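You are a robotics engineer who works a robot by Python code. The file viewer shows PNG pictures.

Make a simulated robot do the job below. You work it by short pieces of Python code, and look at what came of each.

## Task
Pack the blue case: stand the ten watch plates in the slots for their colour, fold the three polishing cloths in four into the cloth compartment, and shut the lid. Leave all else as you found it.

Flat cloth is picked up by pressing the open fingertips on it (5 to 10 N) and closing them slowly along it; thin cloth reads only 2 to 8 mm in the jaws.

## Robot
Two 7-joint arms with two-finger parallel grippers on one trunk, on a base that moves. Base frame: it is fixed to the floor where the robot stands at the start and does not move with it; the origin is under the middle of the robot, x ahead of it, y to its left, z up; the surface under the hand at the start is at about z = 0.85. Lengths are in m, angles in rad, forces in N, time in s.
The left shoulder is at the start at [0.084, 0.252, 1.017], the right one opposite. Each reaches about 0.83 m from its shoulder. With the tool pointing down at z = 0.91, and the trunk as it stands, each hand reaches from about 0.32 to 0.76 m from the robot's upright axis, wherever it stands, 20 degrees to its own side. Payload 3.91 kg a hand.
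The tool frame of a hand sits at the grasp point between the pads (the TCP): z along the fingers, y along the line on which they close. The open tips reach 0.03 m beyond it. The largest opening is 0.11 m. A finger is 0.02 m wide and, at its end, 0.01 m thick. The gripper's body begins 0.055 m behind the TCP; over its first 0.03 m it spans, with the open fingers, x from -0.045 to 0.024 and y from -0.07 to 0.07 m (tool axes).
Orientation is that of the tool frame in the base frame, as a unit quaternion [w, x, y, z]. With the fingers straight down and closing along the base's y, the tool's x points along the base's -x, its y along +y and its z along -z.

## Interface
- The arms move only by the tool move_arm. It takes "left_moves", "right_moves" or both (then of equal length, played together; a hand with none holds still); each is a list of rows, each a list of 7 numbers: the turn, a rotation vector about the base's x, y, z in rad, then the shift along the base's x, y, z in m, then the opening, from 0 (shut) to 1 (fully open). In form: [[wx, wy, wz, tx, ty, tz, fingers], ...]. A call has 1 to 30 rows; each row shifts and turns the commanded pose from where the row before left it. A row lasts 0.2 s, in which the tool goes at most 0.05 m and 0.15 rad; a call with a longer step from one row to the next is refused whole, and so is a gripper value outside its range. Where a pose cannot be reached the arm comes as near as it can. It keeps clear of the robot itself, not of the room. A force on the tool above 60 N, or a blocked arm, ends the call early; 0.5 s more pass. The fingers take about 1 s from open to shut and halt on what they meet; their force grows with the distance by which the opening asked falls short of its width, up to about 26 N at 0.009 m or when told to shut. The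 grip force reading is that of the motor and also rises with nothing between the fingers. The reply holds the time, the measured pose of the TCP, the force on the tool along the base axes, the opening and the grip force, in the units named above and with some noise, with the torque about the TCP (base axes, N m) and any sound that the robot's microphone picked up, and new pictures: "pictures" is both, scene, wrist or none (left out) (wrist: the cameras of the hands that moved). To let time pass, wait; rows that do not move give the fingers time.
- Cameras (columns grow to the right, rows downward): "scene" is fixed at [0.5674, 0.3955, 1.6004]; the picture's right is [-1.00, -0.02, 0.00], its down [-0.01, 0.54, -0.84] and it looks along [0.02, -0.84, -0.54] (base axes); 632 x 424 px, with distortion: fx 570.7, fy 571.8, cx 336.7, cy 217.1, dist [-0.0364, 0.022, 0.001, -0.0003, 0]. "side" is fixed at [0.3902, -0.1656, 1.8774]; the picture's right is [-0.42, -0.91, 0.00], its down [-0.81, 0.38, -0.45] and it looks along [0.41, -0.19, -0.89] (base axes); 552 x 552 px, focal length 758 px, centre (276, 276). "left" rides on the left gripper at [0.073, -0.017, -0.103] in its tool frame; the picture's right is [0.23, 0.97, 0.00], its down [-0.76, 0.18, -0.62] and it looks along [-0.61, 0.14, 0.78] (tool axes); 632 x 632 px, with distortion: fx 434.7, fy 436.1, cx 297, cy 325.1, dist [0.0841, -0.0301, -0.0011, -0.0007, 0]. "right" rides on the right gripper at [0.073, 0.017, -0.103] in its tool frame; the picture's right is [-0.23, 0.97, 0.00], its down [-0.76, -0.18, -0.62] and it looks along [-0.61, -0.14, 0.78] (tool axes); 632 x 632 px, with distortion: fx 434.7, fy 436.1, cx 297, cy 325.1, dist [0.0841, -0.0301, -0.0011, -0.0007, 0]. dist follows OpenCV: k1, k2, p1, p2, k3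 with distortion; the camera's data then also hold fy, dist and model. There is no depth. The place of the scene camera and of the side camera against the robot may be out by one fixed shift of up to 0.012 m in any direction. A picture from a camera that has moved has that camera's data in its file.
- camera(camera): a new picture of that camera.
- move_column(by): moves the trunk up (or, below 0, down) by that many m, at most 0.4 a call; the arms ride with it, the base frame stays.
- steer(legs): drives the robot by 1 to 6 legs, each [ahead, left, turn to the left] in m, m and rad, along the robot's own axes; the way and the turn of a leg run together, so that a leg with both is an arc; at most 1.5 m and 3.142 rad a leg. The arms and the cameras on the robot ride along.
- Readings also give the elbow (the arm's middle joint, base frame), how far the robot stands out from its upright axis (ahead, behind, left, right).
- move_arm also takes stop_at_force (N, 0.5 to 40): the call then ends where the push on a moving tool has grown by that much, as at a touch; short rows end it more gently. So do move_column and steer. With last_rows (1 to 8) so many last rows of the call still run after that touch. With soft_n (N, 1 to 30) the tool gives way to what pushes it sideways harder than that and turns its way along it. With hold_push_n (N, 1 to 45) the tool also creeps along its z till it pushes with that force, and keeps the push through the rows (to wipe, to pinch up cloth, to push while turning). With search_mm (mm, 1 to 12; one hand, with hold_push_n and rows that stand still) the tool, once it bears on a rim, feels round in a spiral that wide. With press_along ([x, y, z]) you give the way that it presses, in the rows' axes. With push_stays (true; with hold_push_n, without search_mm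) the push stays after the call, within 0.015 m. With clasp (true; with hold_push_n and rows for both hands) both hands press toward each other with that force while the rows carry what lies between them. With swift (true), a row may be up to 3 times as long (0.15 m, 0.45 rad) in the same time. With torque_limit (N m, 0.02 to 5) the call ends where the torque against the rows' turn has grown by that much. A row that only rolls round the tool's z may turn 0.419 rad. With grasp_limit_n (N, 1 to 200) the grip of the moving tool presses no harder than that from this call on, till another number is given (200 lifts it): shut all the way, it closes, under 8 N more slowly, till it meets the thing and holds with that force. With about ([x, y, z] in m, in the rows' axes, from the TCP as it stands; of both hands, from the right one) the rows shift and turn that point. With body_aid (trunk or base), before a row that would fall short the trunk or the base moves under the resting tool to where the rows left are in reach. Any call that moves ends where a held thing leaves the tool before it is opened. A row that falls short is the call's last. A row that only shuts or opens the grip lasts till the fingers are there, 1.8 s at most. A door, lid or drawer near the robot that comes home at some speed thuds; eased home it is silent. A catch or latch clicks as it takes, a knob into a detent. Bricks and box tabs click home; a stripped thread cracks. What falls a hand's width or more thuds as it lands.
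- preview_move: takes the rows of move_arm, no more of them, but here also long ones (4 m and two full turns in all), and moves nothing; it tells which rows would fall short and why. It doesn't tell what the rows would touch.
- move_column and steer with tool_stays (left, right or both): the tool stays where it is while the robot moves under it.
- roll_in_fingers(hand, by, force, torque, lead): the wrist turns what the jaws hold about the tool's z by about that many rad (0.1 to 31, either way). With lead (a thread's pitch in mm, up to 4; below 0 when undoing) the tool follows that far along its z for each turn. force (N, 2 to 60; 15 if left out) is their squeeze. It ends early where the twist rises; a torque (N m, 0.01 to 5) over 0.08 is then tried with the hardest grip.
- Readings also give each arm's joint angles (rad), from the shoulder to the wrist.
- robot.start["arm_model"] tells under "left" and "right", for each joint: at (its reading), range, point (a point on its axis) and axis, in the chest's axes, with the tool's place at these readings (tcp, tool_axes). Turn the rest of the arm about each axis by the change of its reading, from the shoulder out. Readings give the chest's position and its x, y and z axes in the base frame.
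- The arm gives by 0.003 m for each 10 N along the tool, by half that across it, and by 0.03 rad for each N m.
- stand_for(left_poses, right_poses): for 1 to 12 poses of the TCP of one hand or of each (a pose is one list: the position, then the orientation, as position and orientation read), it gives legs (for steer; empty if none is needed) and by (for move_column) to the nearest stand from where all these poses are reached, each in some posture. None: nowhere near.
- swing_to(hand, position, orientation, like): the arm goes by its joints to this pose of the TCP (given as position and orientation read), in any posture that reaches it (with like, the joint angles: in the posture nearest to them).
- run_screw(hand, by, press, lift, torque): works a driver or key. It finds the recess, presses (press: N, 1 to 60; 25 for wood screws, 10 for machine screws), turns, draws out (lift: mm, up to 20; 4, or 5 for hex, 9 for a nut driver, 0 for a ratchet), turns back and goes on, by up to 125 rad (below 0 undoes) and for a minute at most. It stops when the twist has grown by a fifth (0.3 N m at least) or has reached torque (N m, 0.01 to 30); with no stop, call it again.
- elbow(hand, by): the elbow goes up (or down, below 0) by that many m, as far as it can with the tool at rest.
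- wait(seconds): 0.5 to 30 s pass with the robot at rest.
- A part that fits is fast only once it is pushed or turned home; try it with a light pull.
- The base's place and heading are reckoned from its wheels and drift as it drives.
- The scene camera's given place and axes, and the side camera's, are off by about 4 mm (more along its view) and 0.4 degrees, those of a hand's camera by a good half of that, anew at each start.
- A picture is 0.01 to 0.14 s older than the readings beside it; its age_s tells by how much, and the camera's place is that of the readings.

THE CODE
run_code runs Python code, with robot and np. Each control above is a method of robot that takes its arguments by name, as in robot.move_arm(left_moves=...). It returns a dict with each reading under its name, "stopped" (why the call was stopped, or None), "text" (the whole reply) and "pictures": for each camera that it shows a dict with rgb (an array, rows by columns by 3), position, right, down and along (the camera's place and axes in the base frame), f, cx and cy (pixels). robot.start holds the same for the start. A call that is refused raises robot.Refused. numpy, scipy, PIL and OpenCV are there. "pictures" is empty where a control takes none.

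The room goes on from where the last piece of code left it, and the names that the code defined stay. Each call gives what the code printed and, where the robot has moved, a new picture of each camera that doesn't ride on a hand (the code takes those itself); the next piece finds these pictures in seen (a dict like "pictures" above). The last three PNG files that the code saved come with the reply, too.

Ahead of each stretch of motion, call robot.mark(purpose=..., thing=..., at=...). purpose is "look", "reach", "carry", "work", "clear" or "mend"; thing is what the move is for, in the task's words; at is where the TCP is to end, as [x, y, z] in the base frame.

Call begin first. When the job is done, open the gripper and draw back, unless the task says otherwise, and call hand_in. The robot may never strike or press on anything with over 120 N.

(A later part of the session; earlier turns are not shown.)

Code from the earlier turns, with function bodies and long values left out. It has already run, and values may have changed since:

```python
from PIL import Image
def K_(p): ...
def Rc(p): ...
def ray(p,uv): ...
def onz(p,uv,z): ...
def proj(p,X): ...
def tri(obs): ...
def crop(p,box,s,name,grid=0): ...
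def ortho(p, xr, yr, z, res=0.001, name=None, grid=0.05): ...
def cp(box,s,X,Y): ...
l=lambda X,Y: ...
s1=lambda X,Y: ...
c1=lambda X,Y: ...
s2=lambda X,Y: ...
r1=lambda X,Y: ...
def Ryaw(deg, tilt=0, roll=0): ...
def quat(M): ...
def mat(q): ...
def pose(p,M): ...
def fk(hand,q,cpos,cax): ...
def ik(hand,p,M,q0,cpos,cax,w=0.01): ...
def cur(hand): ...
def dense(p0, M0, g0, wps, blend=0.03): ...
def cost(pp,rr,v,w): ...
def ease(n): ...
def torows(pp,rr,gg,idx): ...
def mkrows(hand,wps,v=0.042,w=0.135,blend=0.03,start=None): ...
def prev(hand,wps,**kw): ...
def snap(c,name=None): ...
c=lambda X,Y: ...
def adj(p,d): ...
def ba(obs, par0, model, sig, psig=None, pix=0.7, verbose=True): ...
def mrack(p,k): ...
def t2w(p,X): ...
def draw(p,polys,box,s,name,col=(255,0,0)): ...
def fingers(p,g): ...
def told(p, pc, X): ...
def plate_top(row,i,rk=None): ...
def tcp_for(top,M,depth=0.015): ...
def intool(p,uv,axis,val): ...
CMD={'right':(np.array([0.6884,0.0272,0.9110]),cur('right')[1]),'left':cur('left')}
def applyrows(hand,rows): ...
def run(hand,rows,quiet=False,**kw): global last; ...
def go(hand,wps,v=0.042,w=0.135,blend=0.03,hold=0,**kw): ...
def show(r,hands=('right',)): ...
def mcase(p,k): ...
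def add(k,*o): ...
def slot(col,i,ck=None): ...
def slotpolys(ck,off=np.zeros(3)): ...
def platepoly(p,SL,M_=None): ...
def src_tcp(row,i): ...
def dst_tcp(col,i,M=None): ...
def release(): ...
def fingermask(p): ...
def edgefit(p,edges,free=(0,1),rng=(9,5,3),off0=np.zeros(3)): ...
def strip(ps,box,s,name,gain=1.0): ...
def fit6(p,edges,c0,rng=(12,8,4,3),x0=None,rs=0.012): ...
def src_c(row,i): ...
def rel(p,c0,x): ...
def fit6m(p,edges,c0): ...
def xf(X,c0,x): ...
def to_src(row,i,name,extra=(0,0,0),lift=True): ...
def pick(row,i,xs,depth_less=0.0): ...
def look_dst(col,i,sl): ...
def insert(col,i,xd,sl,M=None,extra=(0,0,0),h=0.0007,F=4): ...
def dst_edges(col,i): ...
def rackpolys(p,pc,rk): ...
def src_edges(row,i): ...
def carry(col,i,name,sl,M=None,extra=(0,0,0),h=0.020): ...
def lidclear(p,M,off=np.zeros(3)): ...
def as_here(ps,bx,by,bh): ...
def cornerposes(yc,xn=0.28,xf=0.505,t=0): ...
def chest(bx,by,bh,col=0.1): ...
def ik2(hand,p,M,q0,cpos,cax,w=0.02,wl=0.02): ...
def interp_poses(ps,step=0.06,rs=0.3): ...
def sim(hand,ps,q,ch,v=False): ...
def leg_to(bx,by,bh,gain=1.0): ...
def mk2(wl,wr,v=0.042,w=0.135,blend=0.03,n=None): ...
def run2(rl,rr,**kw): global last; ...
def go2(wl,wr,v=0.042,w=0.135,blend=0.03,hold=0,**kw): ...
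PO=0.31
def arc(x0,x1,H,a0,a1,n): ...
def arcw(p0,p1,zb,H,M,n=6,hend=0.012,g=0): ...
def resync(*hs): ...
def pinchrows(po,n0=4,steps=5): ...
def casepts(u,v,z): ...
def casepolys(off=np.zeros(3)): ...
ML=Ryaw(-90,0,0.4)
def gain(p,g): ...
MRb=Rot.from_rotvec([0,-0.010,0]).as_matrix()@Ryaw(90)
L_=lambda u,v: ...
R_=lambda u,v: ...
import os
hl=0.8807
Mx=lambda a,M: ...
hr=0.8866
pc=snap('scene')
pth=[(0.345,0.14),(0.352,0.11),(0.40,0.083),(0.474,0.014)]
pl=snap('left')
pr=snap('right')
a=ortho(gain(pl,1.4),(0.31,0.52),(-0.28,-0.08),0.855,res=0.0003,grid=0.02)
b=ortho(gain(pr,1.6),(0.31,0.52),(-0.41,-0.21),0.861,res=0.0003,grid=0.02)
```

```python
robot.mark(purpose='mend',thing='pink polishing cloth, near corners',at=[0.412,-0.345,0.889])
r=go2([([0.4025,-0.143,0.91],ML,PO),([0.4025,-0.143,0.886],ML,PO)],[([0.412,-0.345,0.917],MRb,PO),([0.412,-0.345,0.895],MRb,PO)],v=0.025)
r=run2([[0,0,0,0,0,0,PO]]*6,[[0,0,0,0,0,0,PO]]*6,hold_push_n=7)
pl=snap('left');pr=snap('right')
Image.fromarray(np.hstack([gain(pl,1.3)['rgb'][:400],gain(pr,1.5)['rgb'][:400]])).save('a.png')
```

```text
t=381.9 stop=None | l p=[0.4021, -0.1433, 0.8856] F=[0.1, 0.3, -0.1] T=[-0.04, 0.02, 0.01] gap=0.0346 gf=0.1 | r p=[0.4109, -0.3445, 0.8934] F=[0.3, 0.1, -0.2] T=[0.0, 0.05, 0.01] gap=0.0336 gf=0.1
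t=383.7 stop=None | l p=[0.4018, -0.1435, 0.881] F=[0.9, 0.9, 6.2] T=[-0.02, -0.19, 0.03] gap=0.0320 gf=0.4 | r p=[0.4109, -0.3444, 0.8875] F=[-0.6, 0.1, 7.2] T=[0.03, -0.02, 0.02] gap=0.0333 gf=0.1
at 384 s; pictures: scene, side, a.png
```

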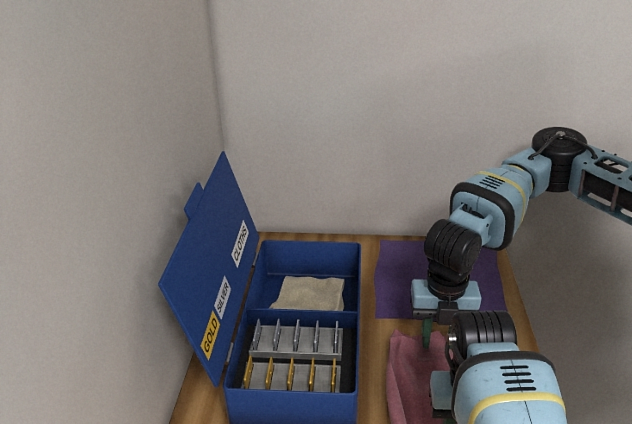

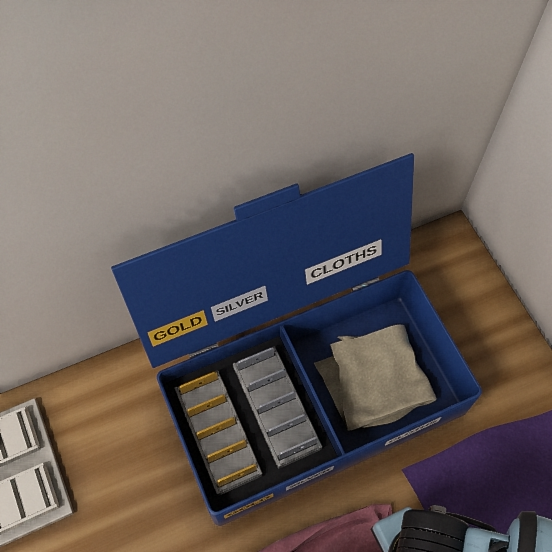

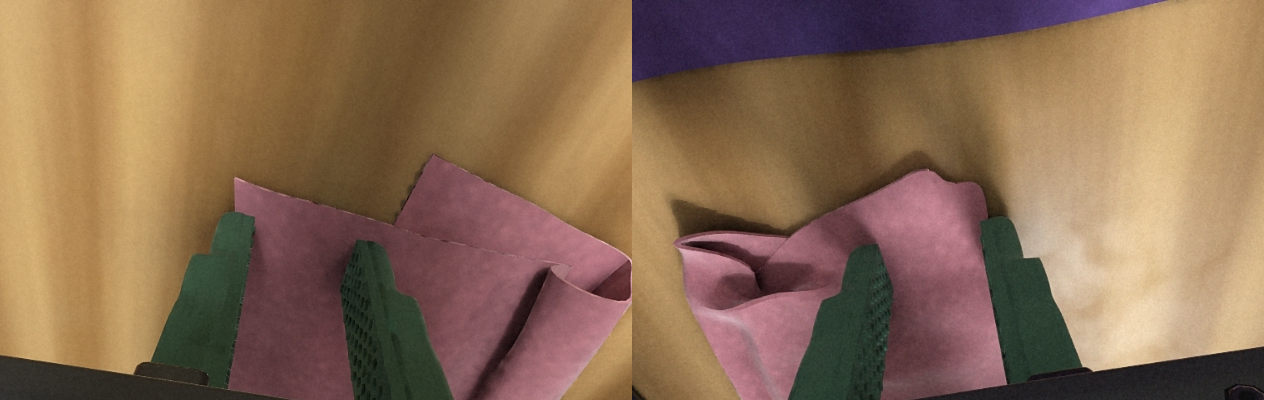

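```python
r=run2([[0,-0.022,0,-0.0006,0,0,PO]]+[[0,0,0,0,0,0,PO]]*2,[[0,-0.008,0,-0.0002,0,0,PO]]+[[0,0,0,0,0,0,PO]]*2,hold_push_n=7)
cl=[[0,0,0,0,0,0,g] for g in (0.22,0.13,0.0)]
r=run2(cl,[list(c_) for c_ in cl],hold_push_n=7)
for h in('left','right'): CMD[h]=(cur(h)[0]-[0,0,0.002],CMD[h][1])
r=run2([[0,0,0,0,0,0.002,0]]*2,[[0,0,0,0,0,0.002,0]]*2)
r=go2([([0.412,-0.143,0.925],ML,0)],[([0.418,-0.346,0.931],MRb,0)],v=0.02)
print(r['right_elbow'])
pl=snap('left');pr=snap('right')
Image.fromarray(np.hstack([gain(pl,1.3)['rgb'][:400],gain(pr,1.5)['rgb'][:400]])).save('a.png')
```

```text
t=384.8 stop=None | l p=[0.4006, -0.1435, 0.881] F=[0.4, -0.3, 7.9] T=[-0.05, 0.07, 0.02] gap=0.0320 gf=0.1 | r p=[0.4108, -0.3445, 0.8875] F=[-0.6, 0.4, 7.0] T=[0.05, -0.04, 0.02] gap=0.0333 gf=0.1
t=390.8 stop=None | l p=[0.4014, -0.1437, 0.8812] F=[0.8, 0.5, 5.8] T=[-0.04, -0.03, 0.04] gap=0.0026 gf=26.1 | r p=[0.4112, -0.3442, 0.8876] F=[1.0, 0.2, 7.7] T=[0.07, 0.01, 0.02] gap=0.0058 gf=3.2
t=391.7 stop=None | l p=[0.4014, -0.1436, 0.8817] F=[0.6, 0.1, 0.4] T=[-0.06, 0.05, 0.02] gap=0.0026 gf=25.8 | r p=[0.411, -0.3444, 0.8884] F=[0.5, 0.3, 0.4] T=[0.03, 0.08, 0.0] gap=0.0026 gf=25.6
t=392.9 stop=None | l p=[0.4121, -0.143, 0.924] F=[0.3, -0.6, -0.1] T=[-0.04, 0.04, 0.02] gap=0.0026 gf=26.2 | r p=[0.4174, -0.3466, 0.9298] F=[0.5, 0.7, -0.3] T=[0.03, 0.07, 0.0] gap=0.0026 gf=26.1
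[0.1921, -0.559, 1.1371]
at 393 s; pictures: scene, side, a.png
```

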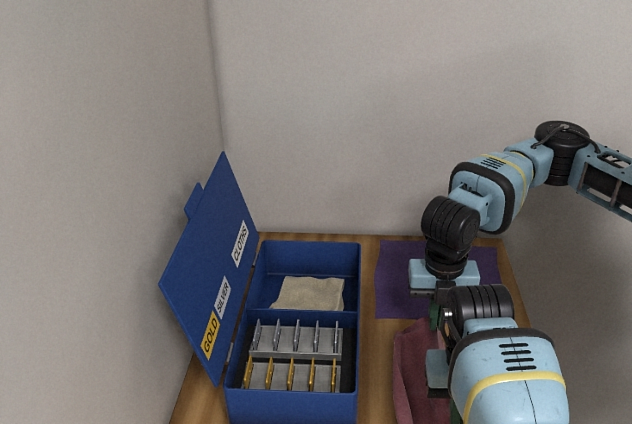

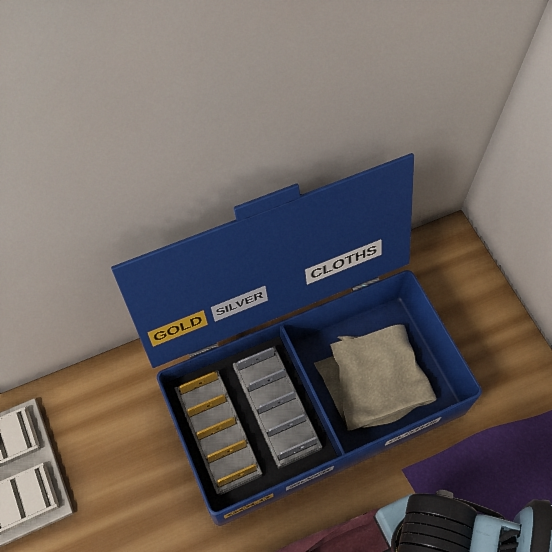

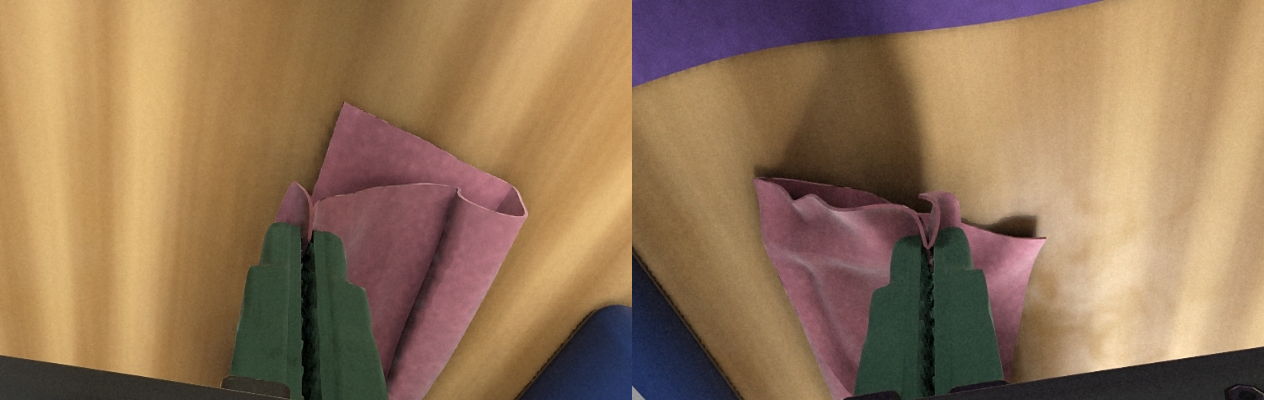

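```python
robot.mark(purpose='mend',thing='pink polishing cloth',at=[0.48,-0.347,1.14])
r=go2([([0.45,-0.142,1.0],ML,0),([0.48,-0.141,1.135],ML,0)],[([0.452,-0.346,1.006],MRb,0),([0.48,-0.347,1.141],MRb,0)],v=0.028,hold=3)
pl=snap('left');pr=snap('right');pc=snap('scene')
crop(gain(pl,1.5),(190,20,450,320),3,'a.png');crop(gain(pr,1.8),(170,20,430,320),3,'b.png')
Image.fromarray(np.hstack([np.array(Image.open('a.png')),np.array(Image.open('b.png'))])).save('a.png')
crop(gain(pc,1.7),(360,240,520,424),5,'b.png')
```

```text
resync left [0.0028 0.0002 0.0141]
t=395.1 stop=None | l p=[0.4772, -0.1412, 1.1209] F=[0.1, -2.2, 0.3] T=[-0.16, -0.02, 0.02] gap=0.0026 gf=25.6 | r p=[0.4802, -0.3471, 1.1397] F=[0.3, 2.4, -0.7] T=[0.12, 0.04, 0.0] gap=0.0026 gf=25.6 left hand out of reach, approached as far as the arm can: row 9 (row 9: the arm would meet the robot's body; short by 0.014 m and 0.0 rad)
at 395 s; pictures: scene, side, a.png, b.png
```

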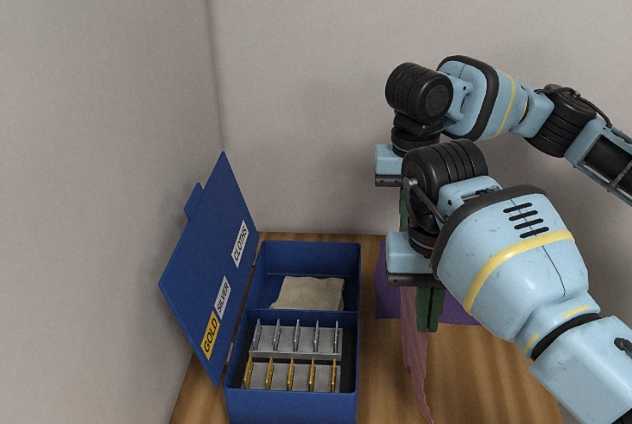

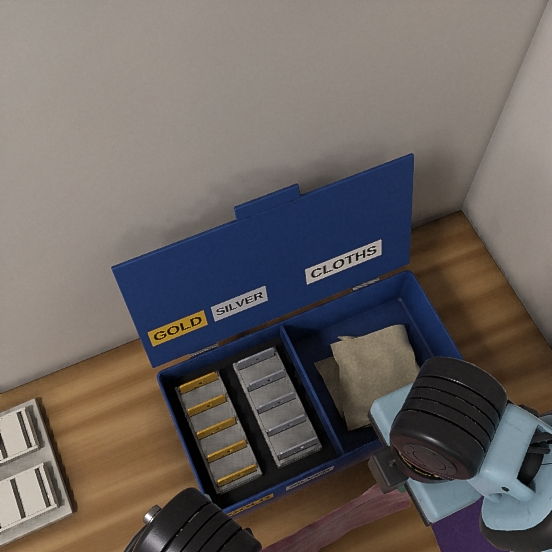

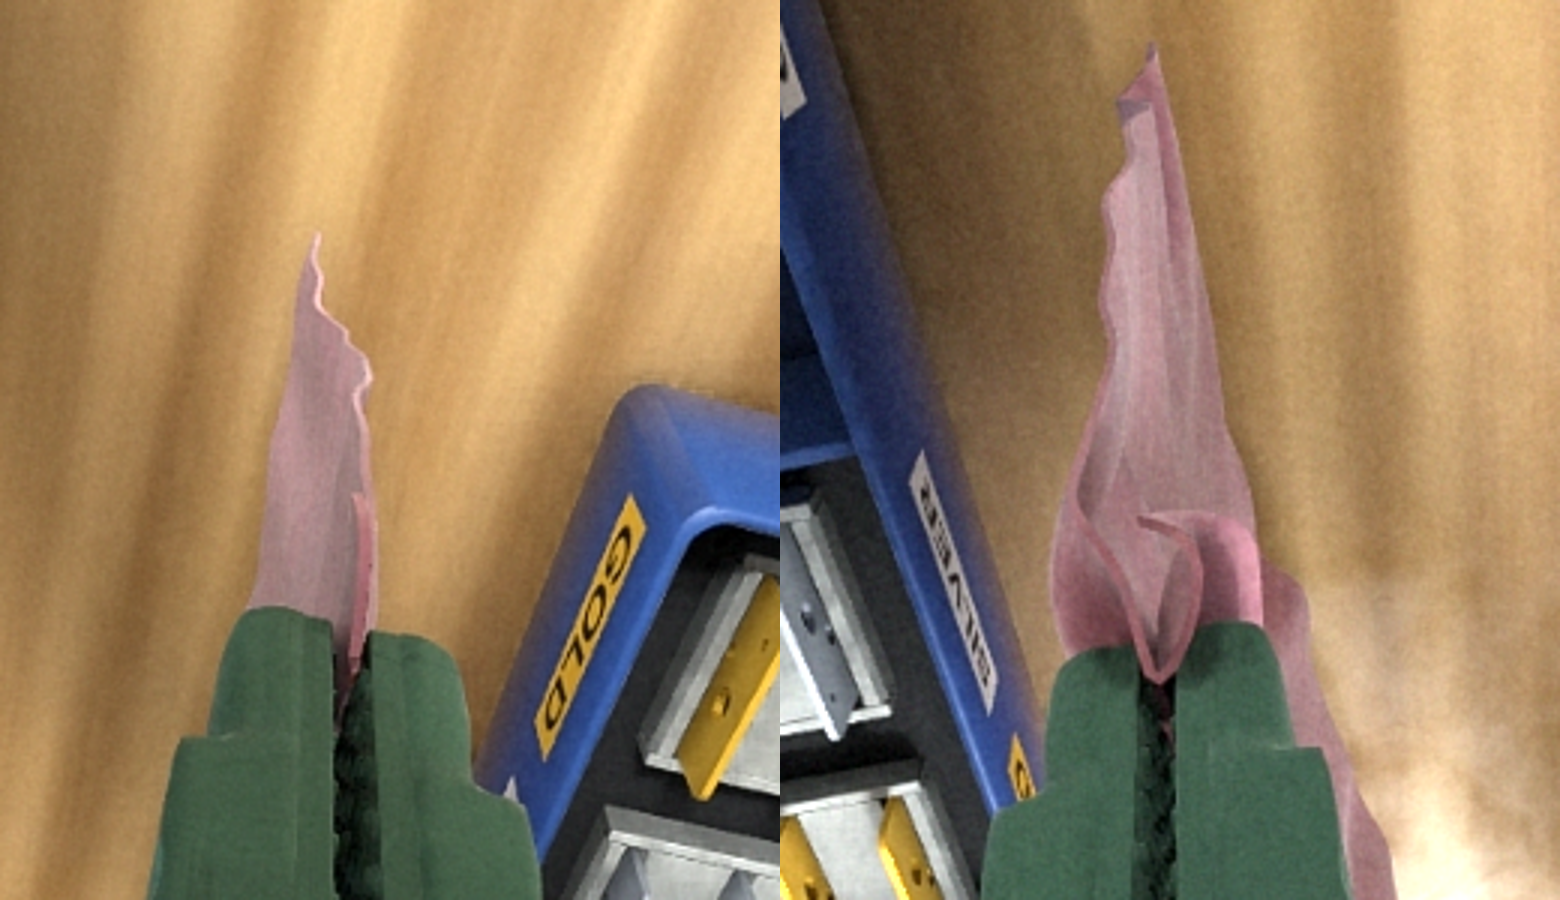

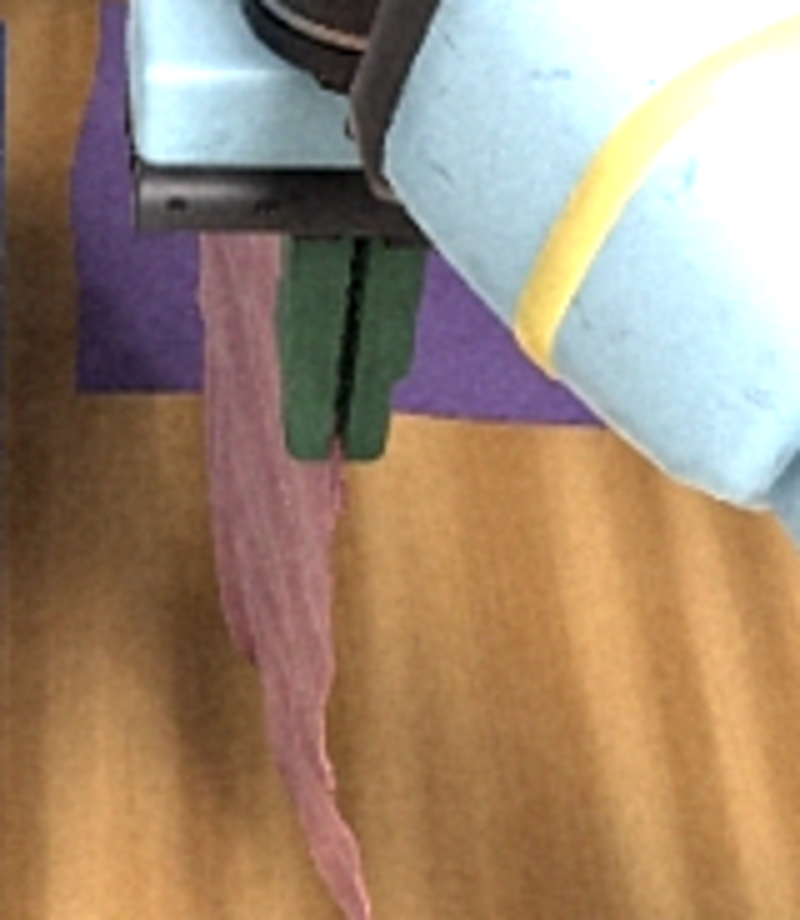

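```python
resync('left')
pth=[(0.40,0.238),(0.285,0.232),(0.29,0.212),(0.36,0.165),(0.495,0.014)]
wl=[([x,-0.137,hl+h],ML,0) for x,h in pth]; wr=[([x,-0.341,hr+h],MRb,0) for x,h in pth]
rl,rr=mk2(wl,wr,v=0.028,blend=0.02); print(len(rl))
print(robot.preview_move(left_moves=rl,right_moves=rr)['text'])
```

```text
19
every row is in reach
at 398 s; pictures: scene, side
```

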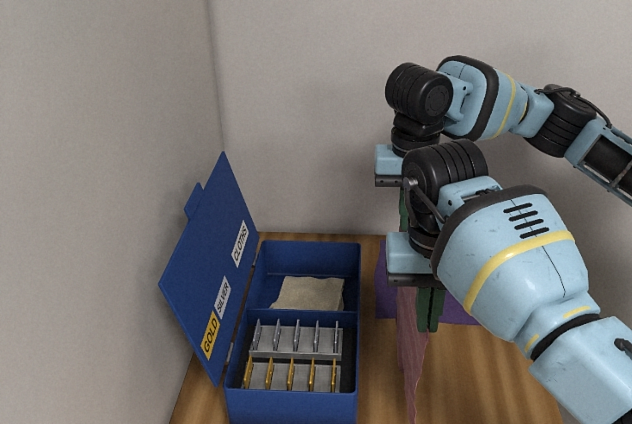

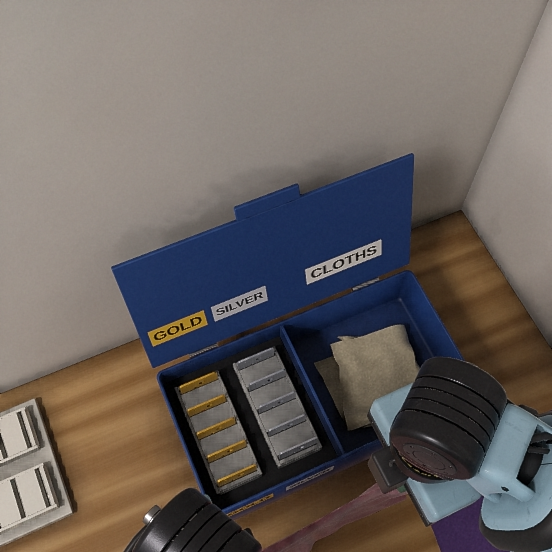

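```python
pl=snap('left');pr=snap('right');pc=snap('scene')
crop(gain(pl,1.5),(190,20,450,320),3,'a.png');crop(gain(pr,1.8),(170,20,430,320),3,'b.png')
Image.fromarray(np.hstack([np.array(Image.open('a.png')),np.array(Image.open('b.png'))])).save('a.png')
crop(gain(pc,1.7),(360,240,520,424),5,'b.png')
for p_,h in((pl,'left'),(pr,'right')):
    c_=cur(h)[0]; s=1 if h=='left' else -1
    print(h,np.round(proj(p_,np.array([[c_[0],c_[1]+s*0.022,c_[2]-0.03-d] for d in(0,0.1,0.22)])),0).tolist())
```

```text
left [[316.0, 193.0], [311.0, 111.0], [309.0, 66.0]]
right [[282.0, 195.0], [289.0, 113.0], [293.0, 68.0]]
at 398 s; pictures: a.png, b.png
```

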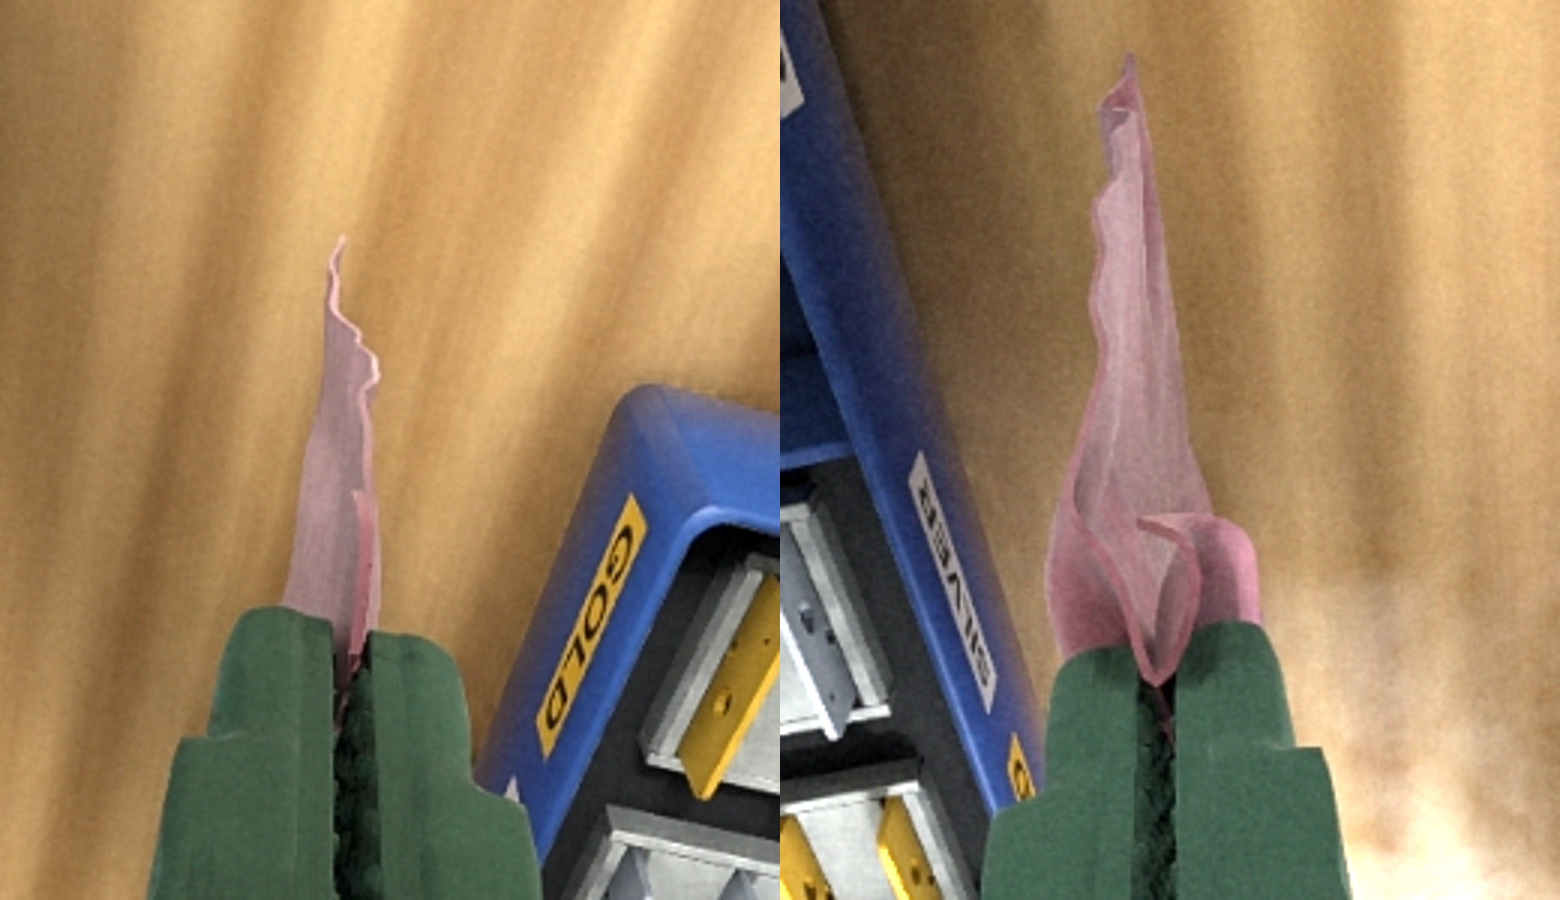

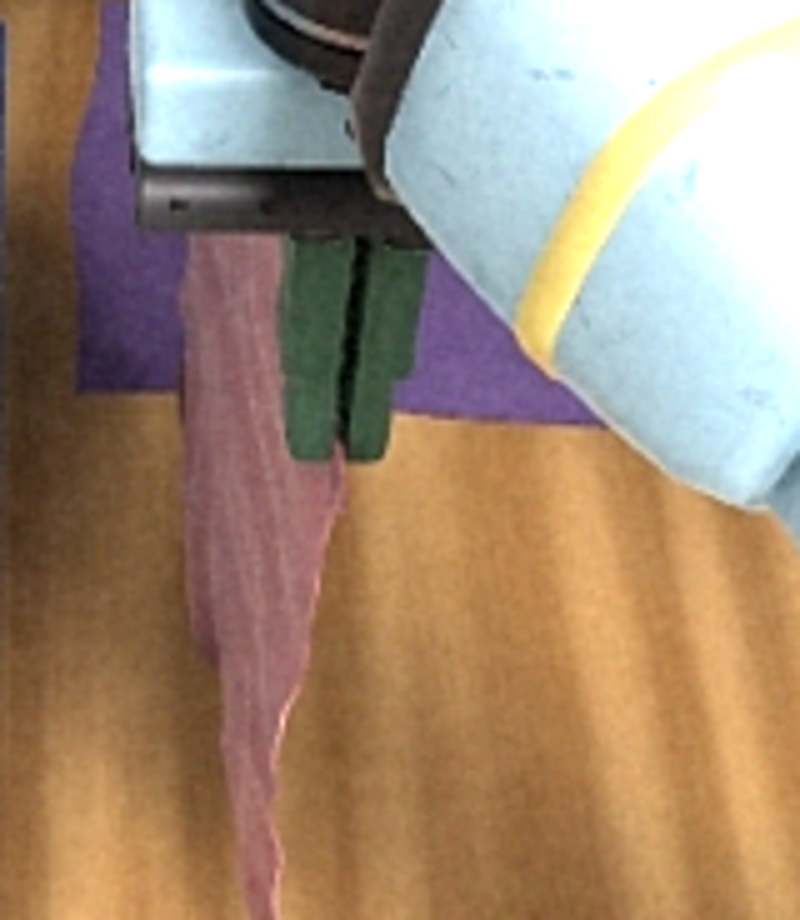

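```python
pth=[(0.495,0.228),(0.475,0.207),(0.42,0.170),(0.277,0.014)]
wl=[([x,-0.127,hl+h],ML,0) for x,h in pth]; wr=[([x+(0.008 if h<0.1 else 0),-0.331,hr+h-(0.009 if h>0.1 else 0)],MRb,0) for x,h in pth]
rl,rr=mk2(wl,wr,v=0.022,blend=0.015)
t=robot.preview_move(left_moves=rl,right_moves=rr)['text']; print(t)
if t.startswith('every'):
    robot.mark(purpose='mend',thing='pink polishing cloth',at=[0.285,-0.331,0.90])
    r=run2(rl,rr); print(r['right_elbow'])
    pl=snap('left');pr=snap('right');pc=snap('scene')
    Image.fromarray(np.hstack([gain(pl,1.3)['rgb'][:400],gain(pr,1.5)['rgb'][:400]])).save('a.png')
    crop(gain(pc,1.7),(360,300,540,424),5,'b.png')
```

```text
every row is in reach
t=401.4 stop=None | l p=[0.2768, -0.1269, 0.8942] F=[0.3, 0.1, 0.0] T=[-0.04, 0.03, 0.02] gap=0.0026 gf=25.9 | r p=[0.2847, -0.3322, 0.8994] F=[0.6, 0.0, -0.1] T=[0.03, 0.06, 0.0] gap=0.0026 gf=26.4
[0.128, -0.5971, 1.123]
at 401 s; pictures: scene, side, a.png, b.png
```

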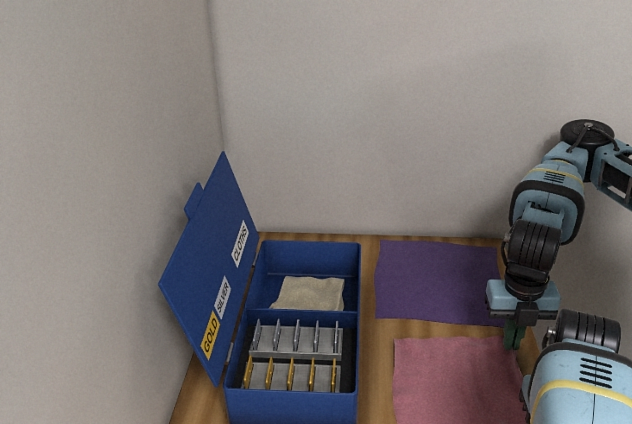

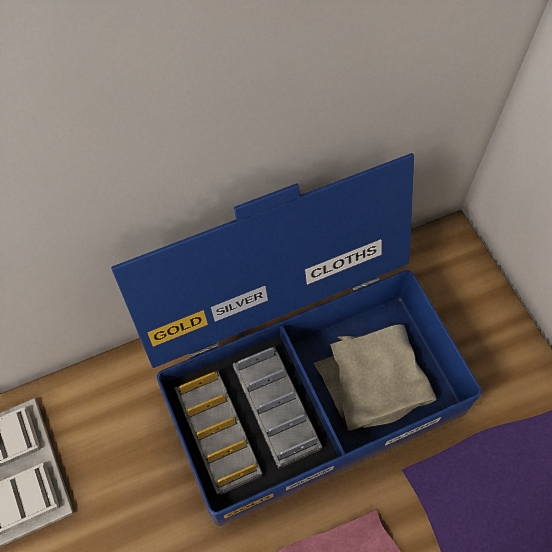

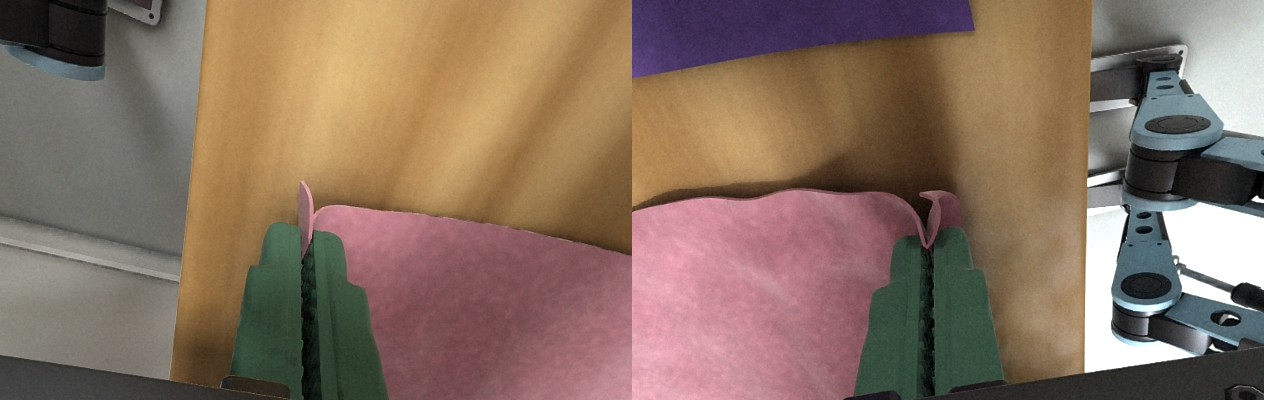

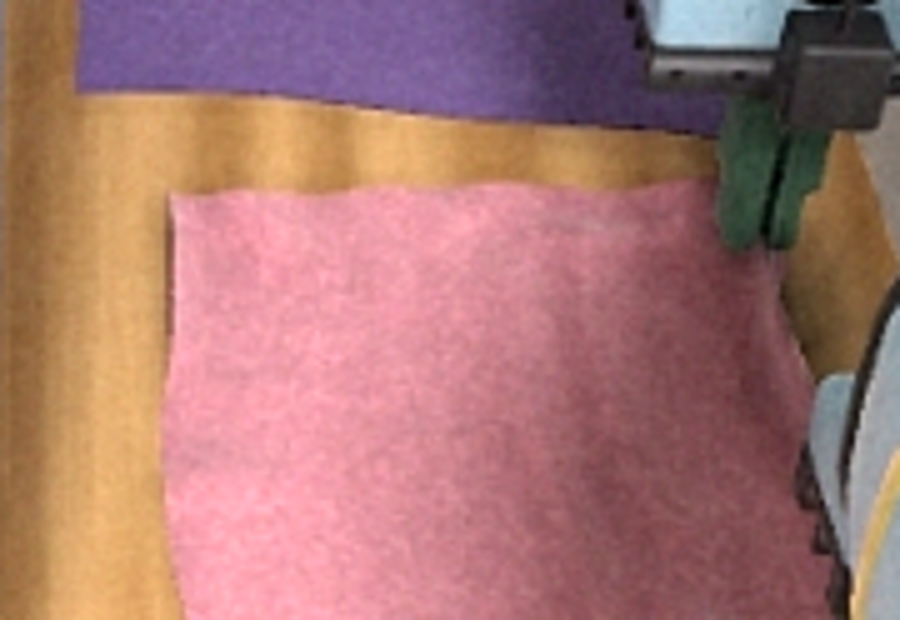

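```python
robot.mark(purpose='reach',thing='pink polishing cloth, centre line',at=[0.37,-0.335,0.96])
r=run2([[0,0,0,0,0,0,PO]],[[0,0,0,0,0,0,PO]])
r=go2([([0.277,-0.127,0.925],ML,PO),([0.362,-0.127,0.958],ML,PO)],[([0.285,-0.332,0.930],MRb,PO),([0.366,-0.333,0.964],MRb,PO)],v=0.028,hold=1)
pl=snap('left');pr=snap('right')
Image.fromarray(np.hstack([gain(pl,1.3)['rgb'][:400],gain(pr,1.5)['rgb'][:400]])).save('a.png')
a=ortho(gain(pl,1.4),(0.23,0.52),(-0.25,-0.07),0.853,res=0.00035,grid=0.02)
b=ortho(gain(pr,1.6),(0.23,0.52),(-0.40,-0.22),0.859,res=0.00035,grid=0.02)
Image.fromarray(np.hstack([a,b])).save('b.png')
```

```text
t=402.1 stop=None | l p=[0.2768, -0.1269, 0.8941] F=[0.1, 0.3, 0.0] T=[-0.04, 0.01, 0.02] gap=0.0346 gf=0.0 | r p=[0.2849, -0.3313, 0.8991] F=[0.6, 0.0, 0.0] T=[0.01, 0.08, 0.01] gap=0.0346 gf=0.0
t=403.9 stop=None | l p=[0.362, -0.1263, 0.9572] F=[0.0, 0.4, -0.1] T=[-0.06, -0.01, 0.01] gap=0.0346 gf=0.1 | r p=[0.366, -0.3333, 0.9634] F=[0.3, -0.1, -0.3] T=[0.02, 0.04, 0.01] gap=0.0346 gf=0.0
at 404 s; pictures: scene, side, a.png, b.png
```

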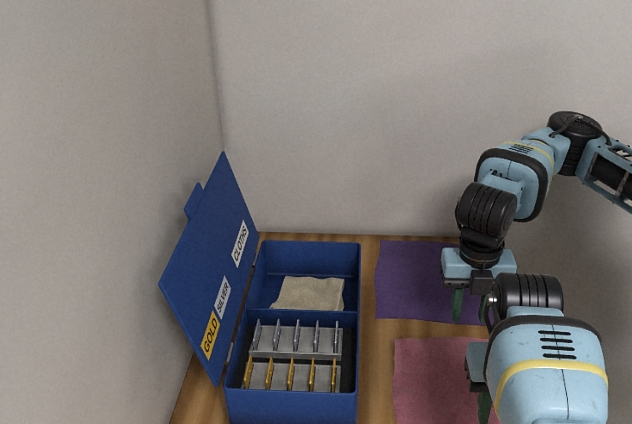

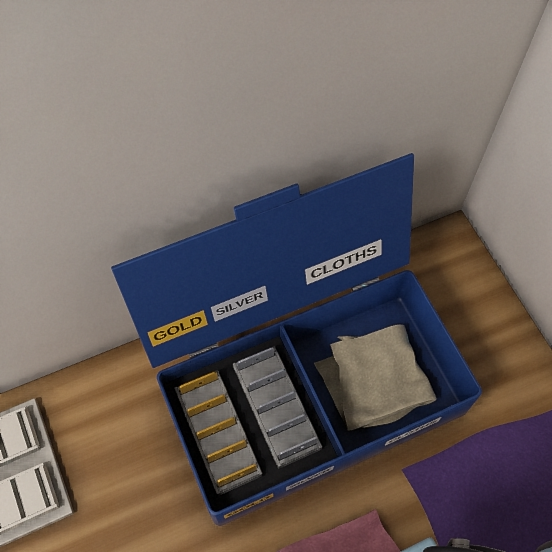

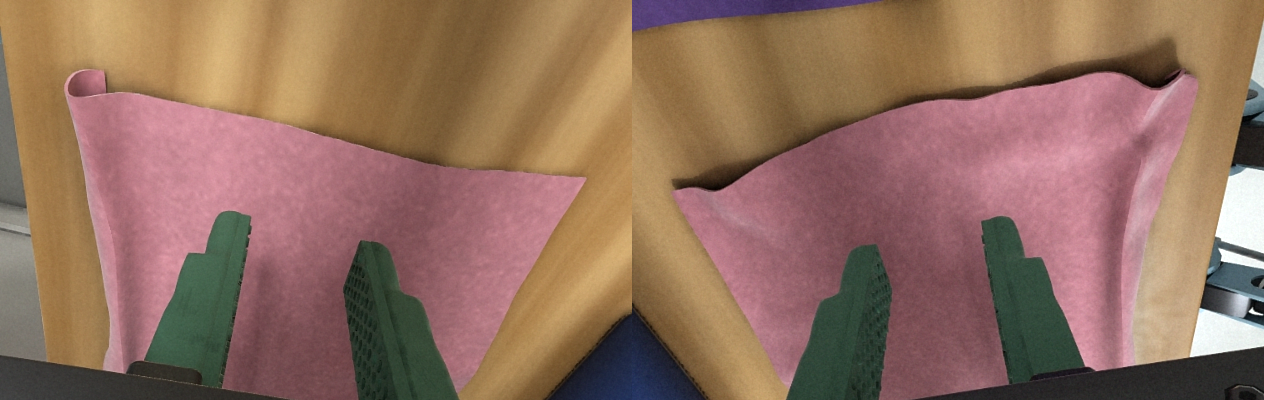

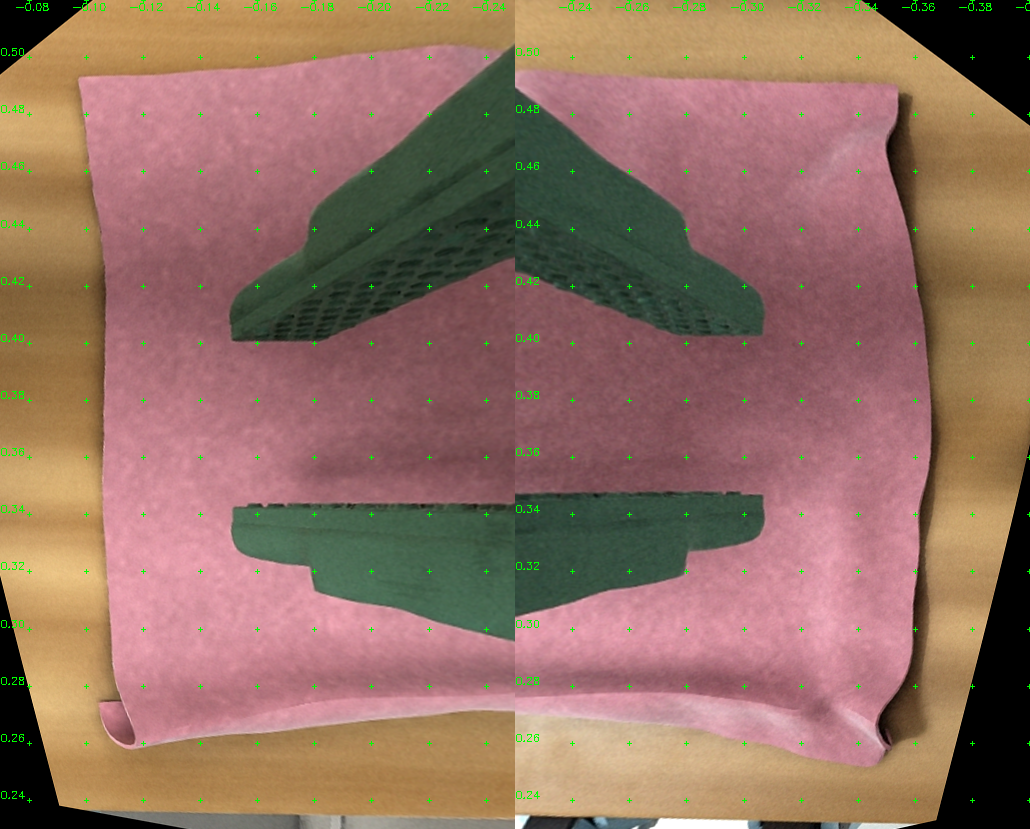

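```python
r=go2([([0.3655,-0.128,0.886],ML,PO)],[([0.3645,-0.342,0.892],MRb,PO)],v=0.025)
r=run2([[0,0,0,0,0,0,PO]]*5,[[0,0,0,0,0,0,PO]]*5,hold_push_n=7)
def lever(r,h,bias): return (r[h+'_wrist_torque'][1]-bias+0.03*(r[h+'_contact_force'][0]-(0.5 if h=='right' else 0.1)))/r[h+'_contact_force'][2]
print(lever(r,'left',0.02),lever(r,'right',0.06))
```

```text
t=405.1 stop=None | l p=[0.3657, -0.1278, 0.8853] F=[0.1, 0.5, 0.2] T=[-0.07, 0.01, 0.01] gap=0.0346 gf=0.0 | r p=[0.3647, -0.343, 0.891] F=[0.7, -0.1, -0.3] T=[0.03, 0.1, 0.01] gap=0.0346 gf=0.1
t=406.3 stop=None | l p=[0.3655, -0.1277, 0.8806] F=[0.8, 0.5, 9.6] T=[0.04, -0.01, 0.02] gap=0.0346 gf=0.1 | r p=[0.3646, -0.3431, 0.8867] F=[0.4, -0.7, 6.5] T=[-0.04, 0.1, 0.01] gap=0.0346 gf=0.0
-0.0009374999999999997 0.005692307692307693
at 406 s; pictures: scene, side
```

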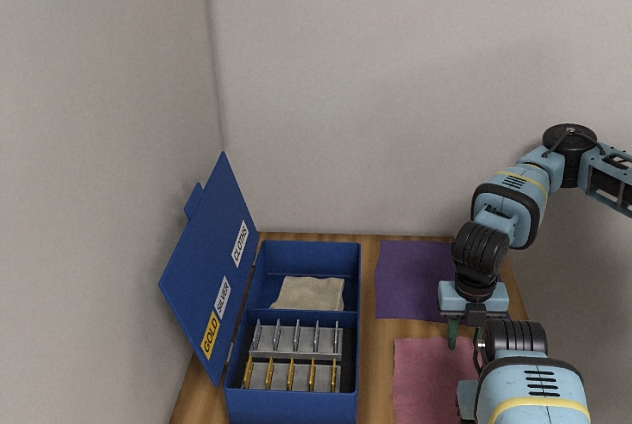

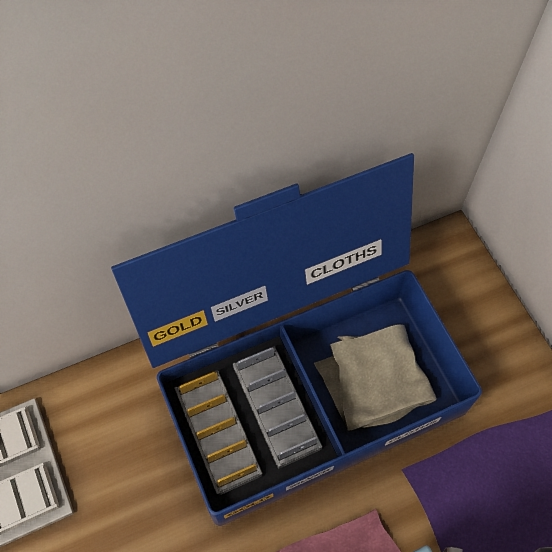

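```python
robot.mark(purpose='work',thing='pink polishing cloth, first fold',at=[0.47,-0.348,1.02])
cl=[[0,0,0,0,0,0,g] for g in (0.22,0.13,0.0)]
r=run2(cl,[list(c_) for c_ in cl],hold_push_n=7)
for h in('left','right'): CMD[h]=(cur(h)[0]-[0,0,0.002],CMD[h][1])
r=run2([[0,0,0,0,0,0.002,0]]*2,[[0,0,0,0,0,0.002,0]]*2)
pth=[(0.368,0.06),(0.385,0.135),(0.47,0.135)]
r=go2([([x,-0.131,hl+h],ML,0) for x,h in pth],[([x,-0.345,hr+h],MRb,0) for x,h in pth],v=0.022,hold=4)
pl=snap('left');pr=snap('right')
crop(gain(pl,1.5),(190,40,450,320),3,'a.png');crop(gain(pr,1.8),(180,40,440,320),3,'b.png')
Image.fromarray(np.hstack([np.array(Image.open('a.png')),np.array(Image.open('b.png'))])).save('a.png'); os.remove('b.png')
```

```text
t=412.5 stop=None | l p=[0.365, -0.1279, 0.8807] F=[0.9, 0.7, 6.7] T=[0.02, 0.01, 0.0] gap=0.0022 gf=26.1 | r p=[0.3646, -0.3424, 0.8867] F=[-0.3, -0.7, 5.6] T=[-0.01, 0.09, 0.01] gap=0.0058 gf=3.3
t=414.1 stop=None | l p=[0.3648, -0.1279, 0.8811] F=[0.1, 0.4, 0.3] T=[-0.06, 0.01, 0.0] gap=0.0022 gf=26.2 | r p=[0.364, -0.3431, 0.8869] F=[0.9, 0.3, 1.4] T=[0.0, 0.08, 0.02] gap=0.0022 gf=26.0
t=417.2 stop=None | l p=[0.47, -0.1306, 1.0141] F=[0.0, 0.3, 0.0] T=[-0.05, 0.01, 0.0] gap=0.0022 gf=25.6 | r p=[0.4691, -0.3454, 1.0191] F=[0.2, -0.2, -0.5] T=[0.04, 0.05, 0.01] gap=0.0022 gf=25.6
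at 417 s; pictures: scene, side, a.png
```

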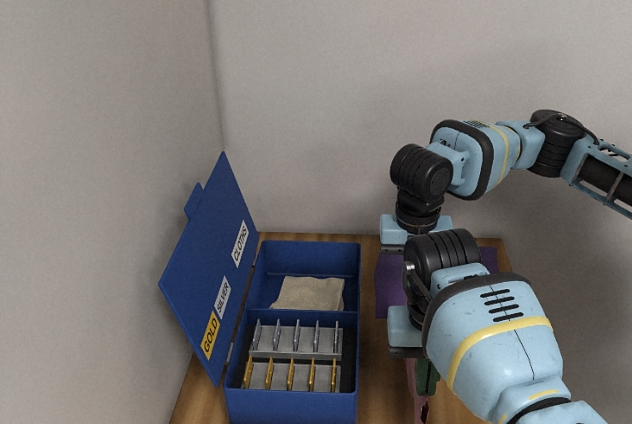

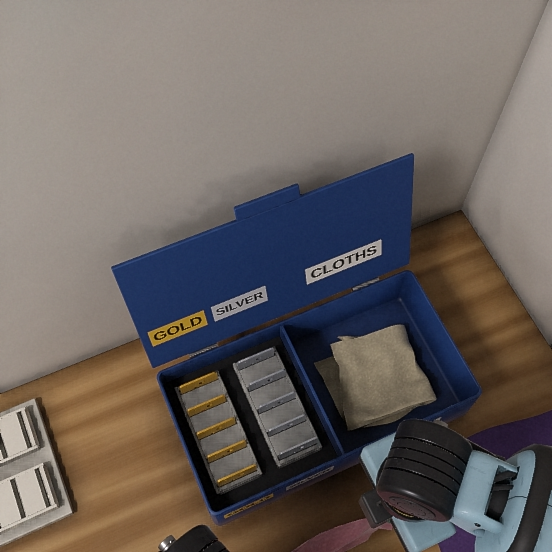

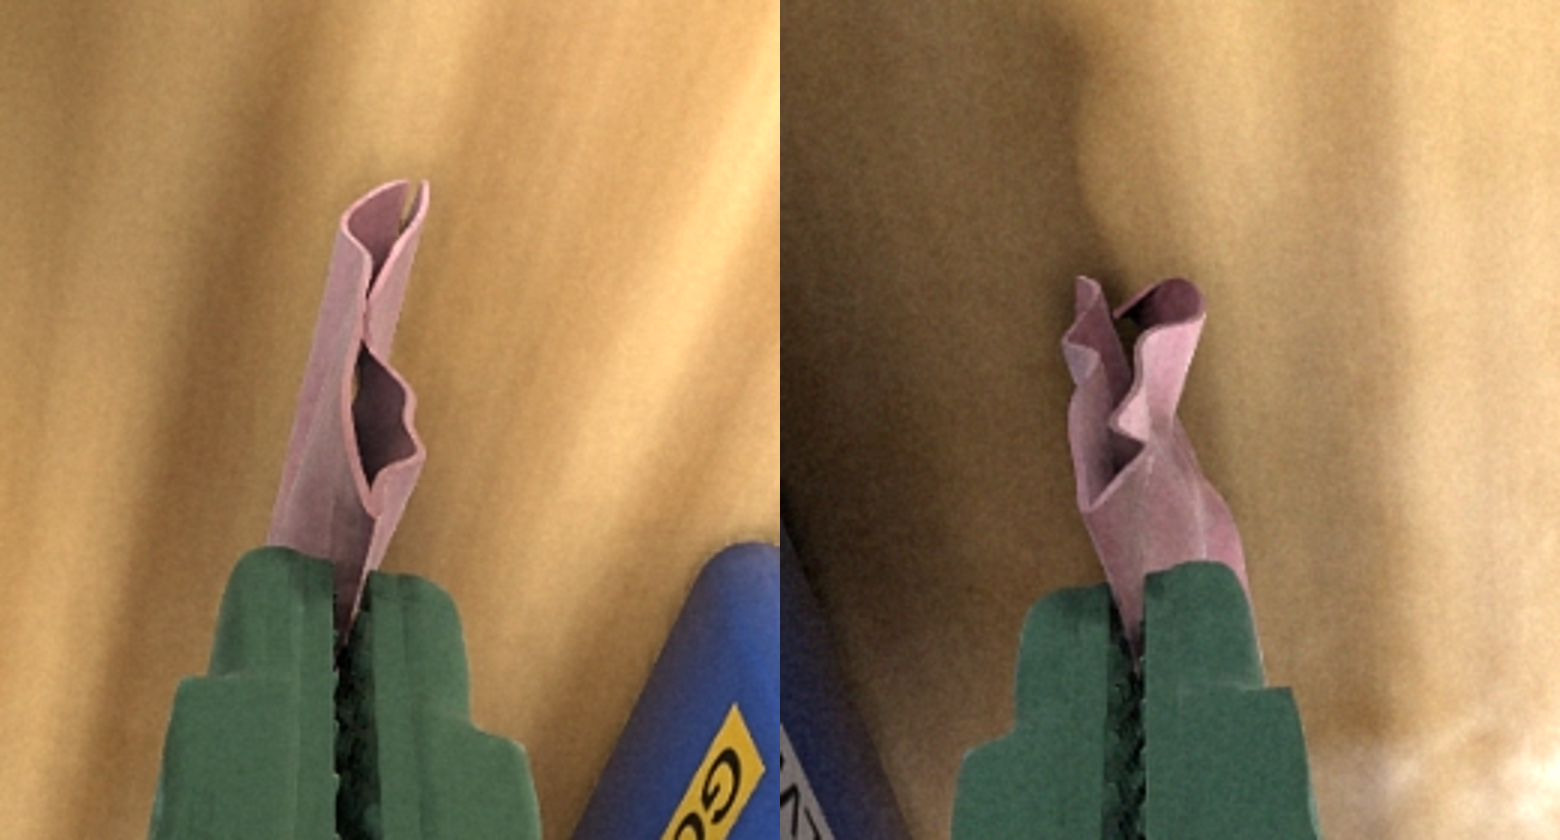

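```python
robot.mark(purpose='work',thing='pink polishing cloth, first fold',at=[0.352,-0.347,0.899])
pth=[(0.466,0.108,0.005),(0.422,0.080,0.003),(0.352,0.012,0)]
r=go2([([x,-0.133,hl+h],ML,0) for x,h,d in pth],[([x,-0.347,hr+h+d],MRb,0) for x,h,d in pth],v=0.014,blend=0.015)
robot.mark(purpose='clear',thing='pink polishing cloth',at=[0.39,-0.345,0.97])
r=run2([[0,0,0,0,0,0,0.2]],[[0,0,0,0,0,0,0.2]])
r=go2([([0.335,-0.133,0.891],ML,0.2),([0.337,-0.133,0.92],ML,0.25),([0.39,-0.12,0.965],ML,PO)],
      [([0.335,-0.347,0.897],MRb,0.2),([0.337,-0.347,0.926],MRb,0.25),([0.39,-0.345,0.971],MRb,0.5)],v=0.02,blend=0.008,hold=1)
pl=snap('left');pr=snap('right')
Image.fromarray(np.hstack([gain(pl,1.3)['rgb'][:400],gain(pr,1.5)['rgb'][:400]])).save('a.png')
a=ortho(gain(pl,1.4),(0.31,0.51),(-0.27,-0.07),0.854,res=0.0003,grid=0.02)
b=ortho(gain(pr,1.6),(0.31,0.51),(-0.40,-0.20),0.860,res=0.0003,grid=0.02)
Image.fromarray(np.hstack([a,b])).save('b.png')
```

```text
t=420.7 stop=None | l p=[0.3519, -0.1324, 0.8914] F=[0.3, 0.3, 0.3] T=[-0.05, 0.03, 0.01] gap=0.0022 gf=26.3 | r p=[0.3508, -0.347, 0.8964] F=[0.4, -0.2, 0.5] T=[0.04, 0.08, 0.01] gap=0.0022 gf=25.9
t=421.2 stop=None | l p=[0.3518, -0.1325, 0.8914] F=[0.1, 0.4, 0.1] T=[-0.05, 0.0, 0.01] gap=0.0224 gf=0.1 | r p=[0.3507, -0.3471, 0.8963] F=[0.4, 0.0, 0.0] T=[0.01, 0.07, 0.01] gap=0.0224 gf=0.1
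t=423.1 stop=None | l p=[0.3905, -0.1196, 0.9635] F=[0.1, 0.5, 0.1] T=[-0.07, 0.0, 0.01] gap=0.0342 gf=0.1 | r p=[0.3886, -0.3455, 0.9691] F=[0.3, -0.1, -0.2] T=[0.02, 0.04, 0.0] gap=0.0554 gf=0.1
at 423 s; pictures: scene, side, a.png, b.png
```

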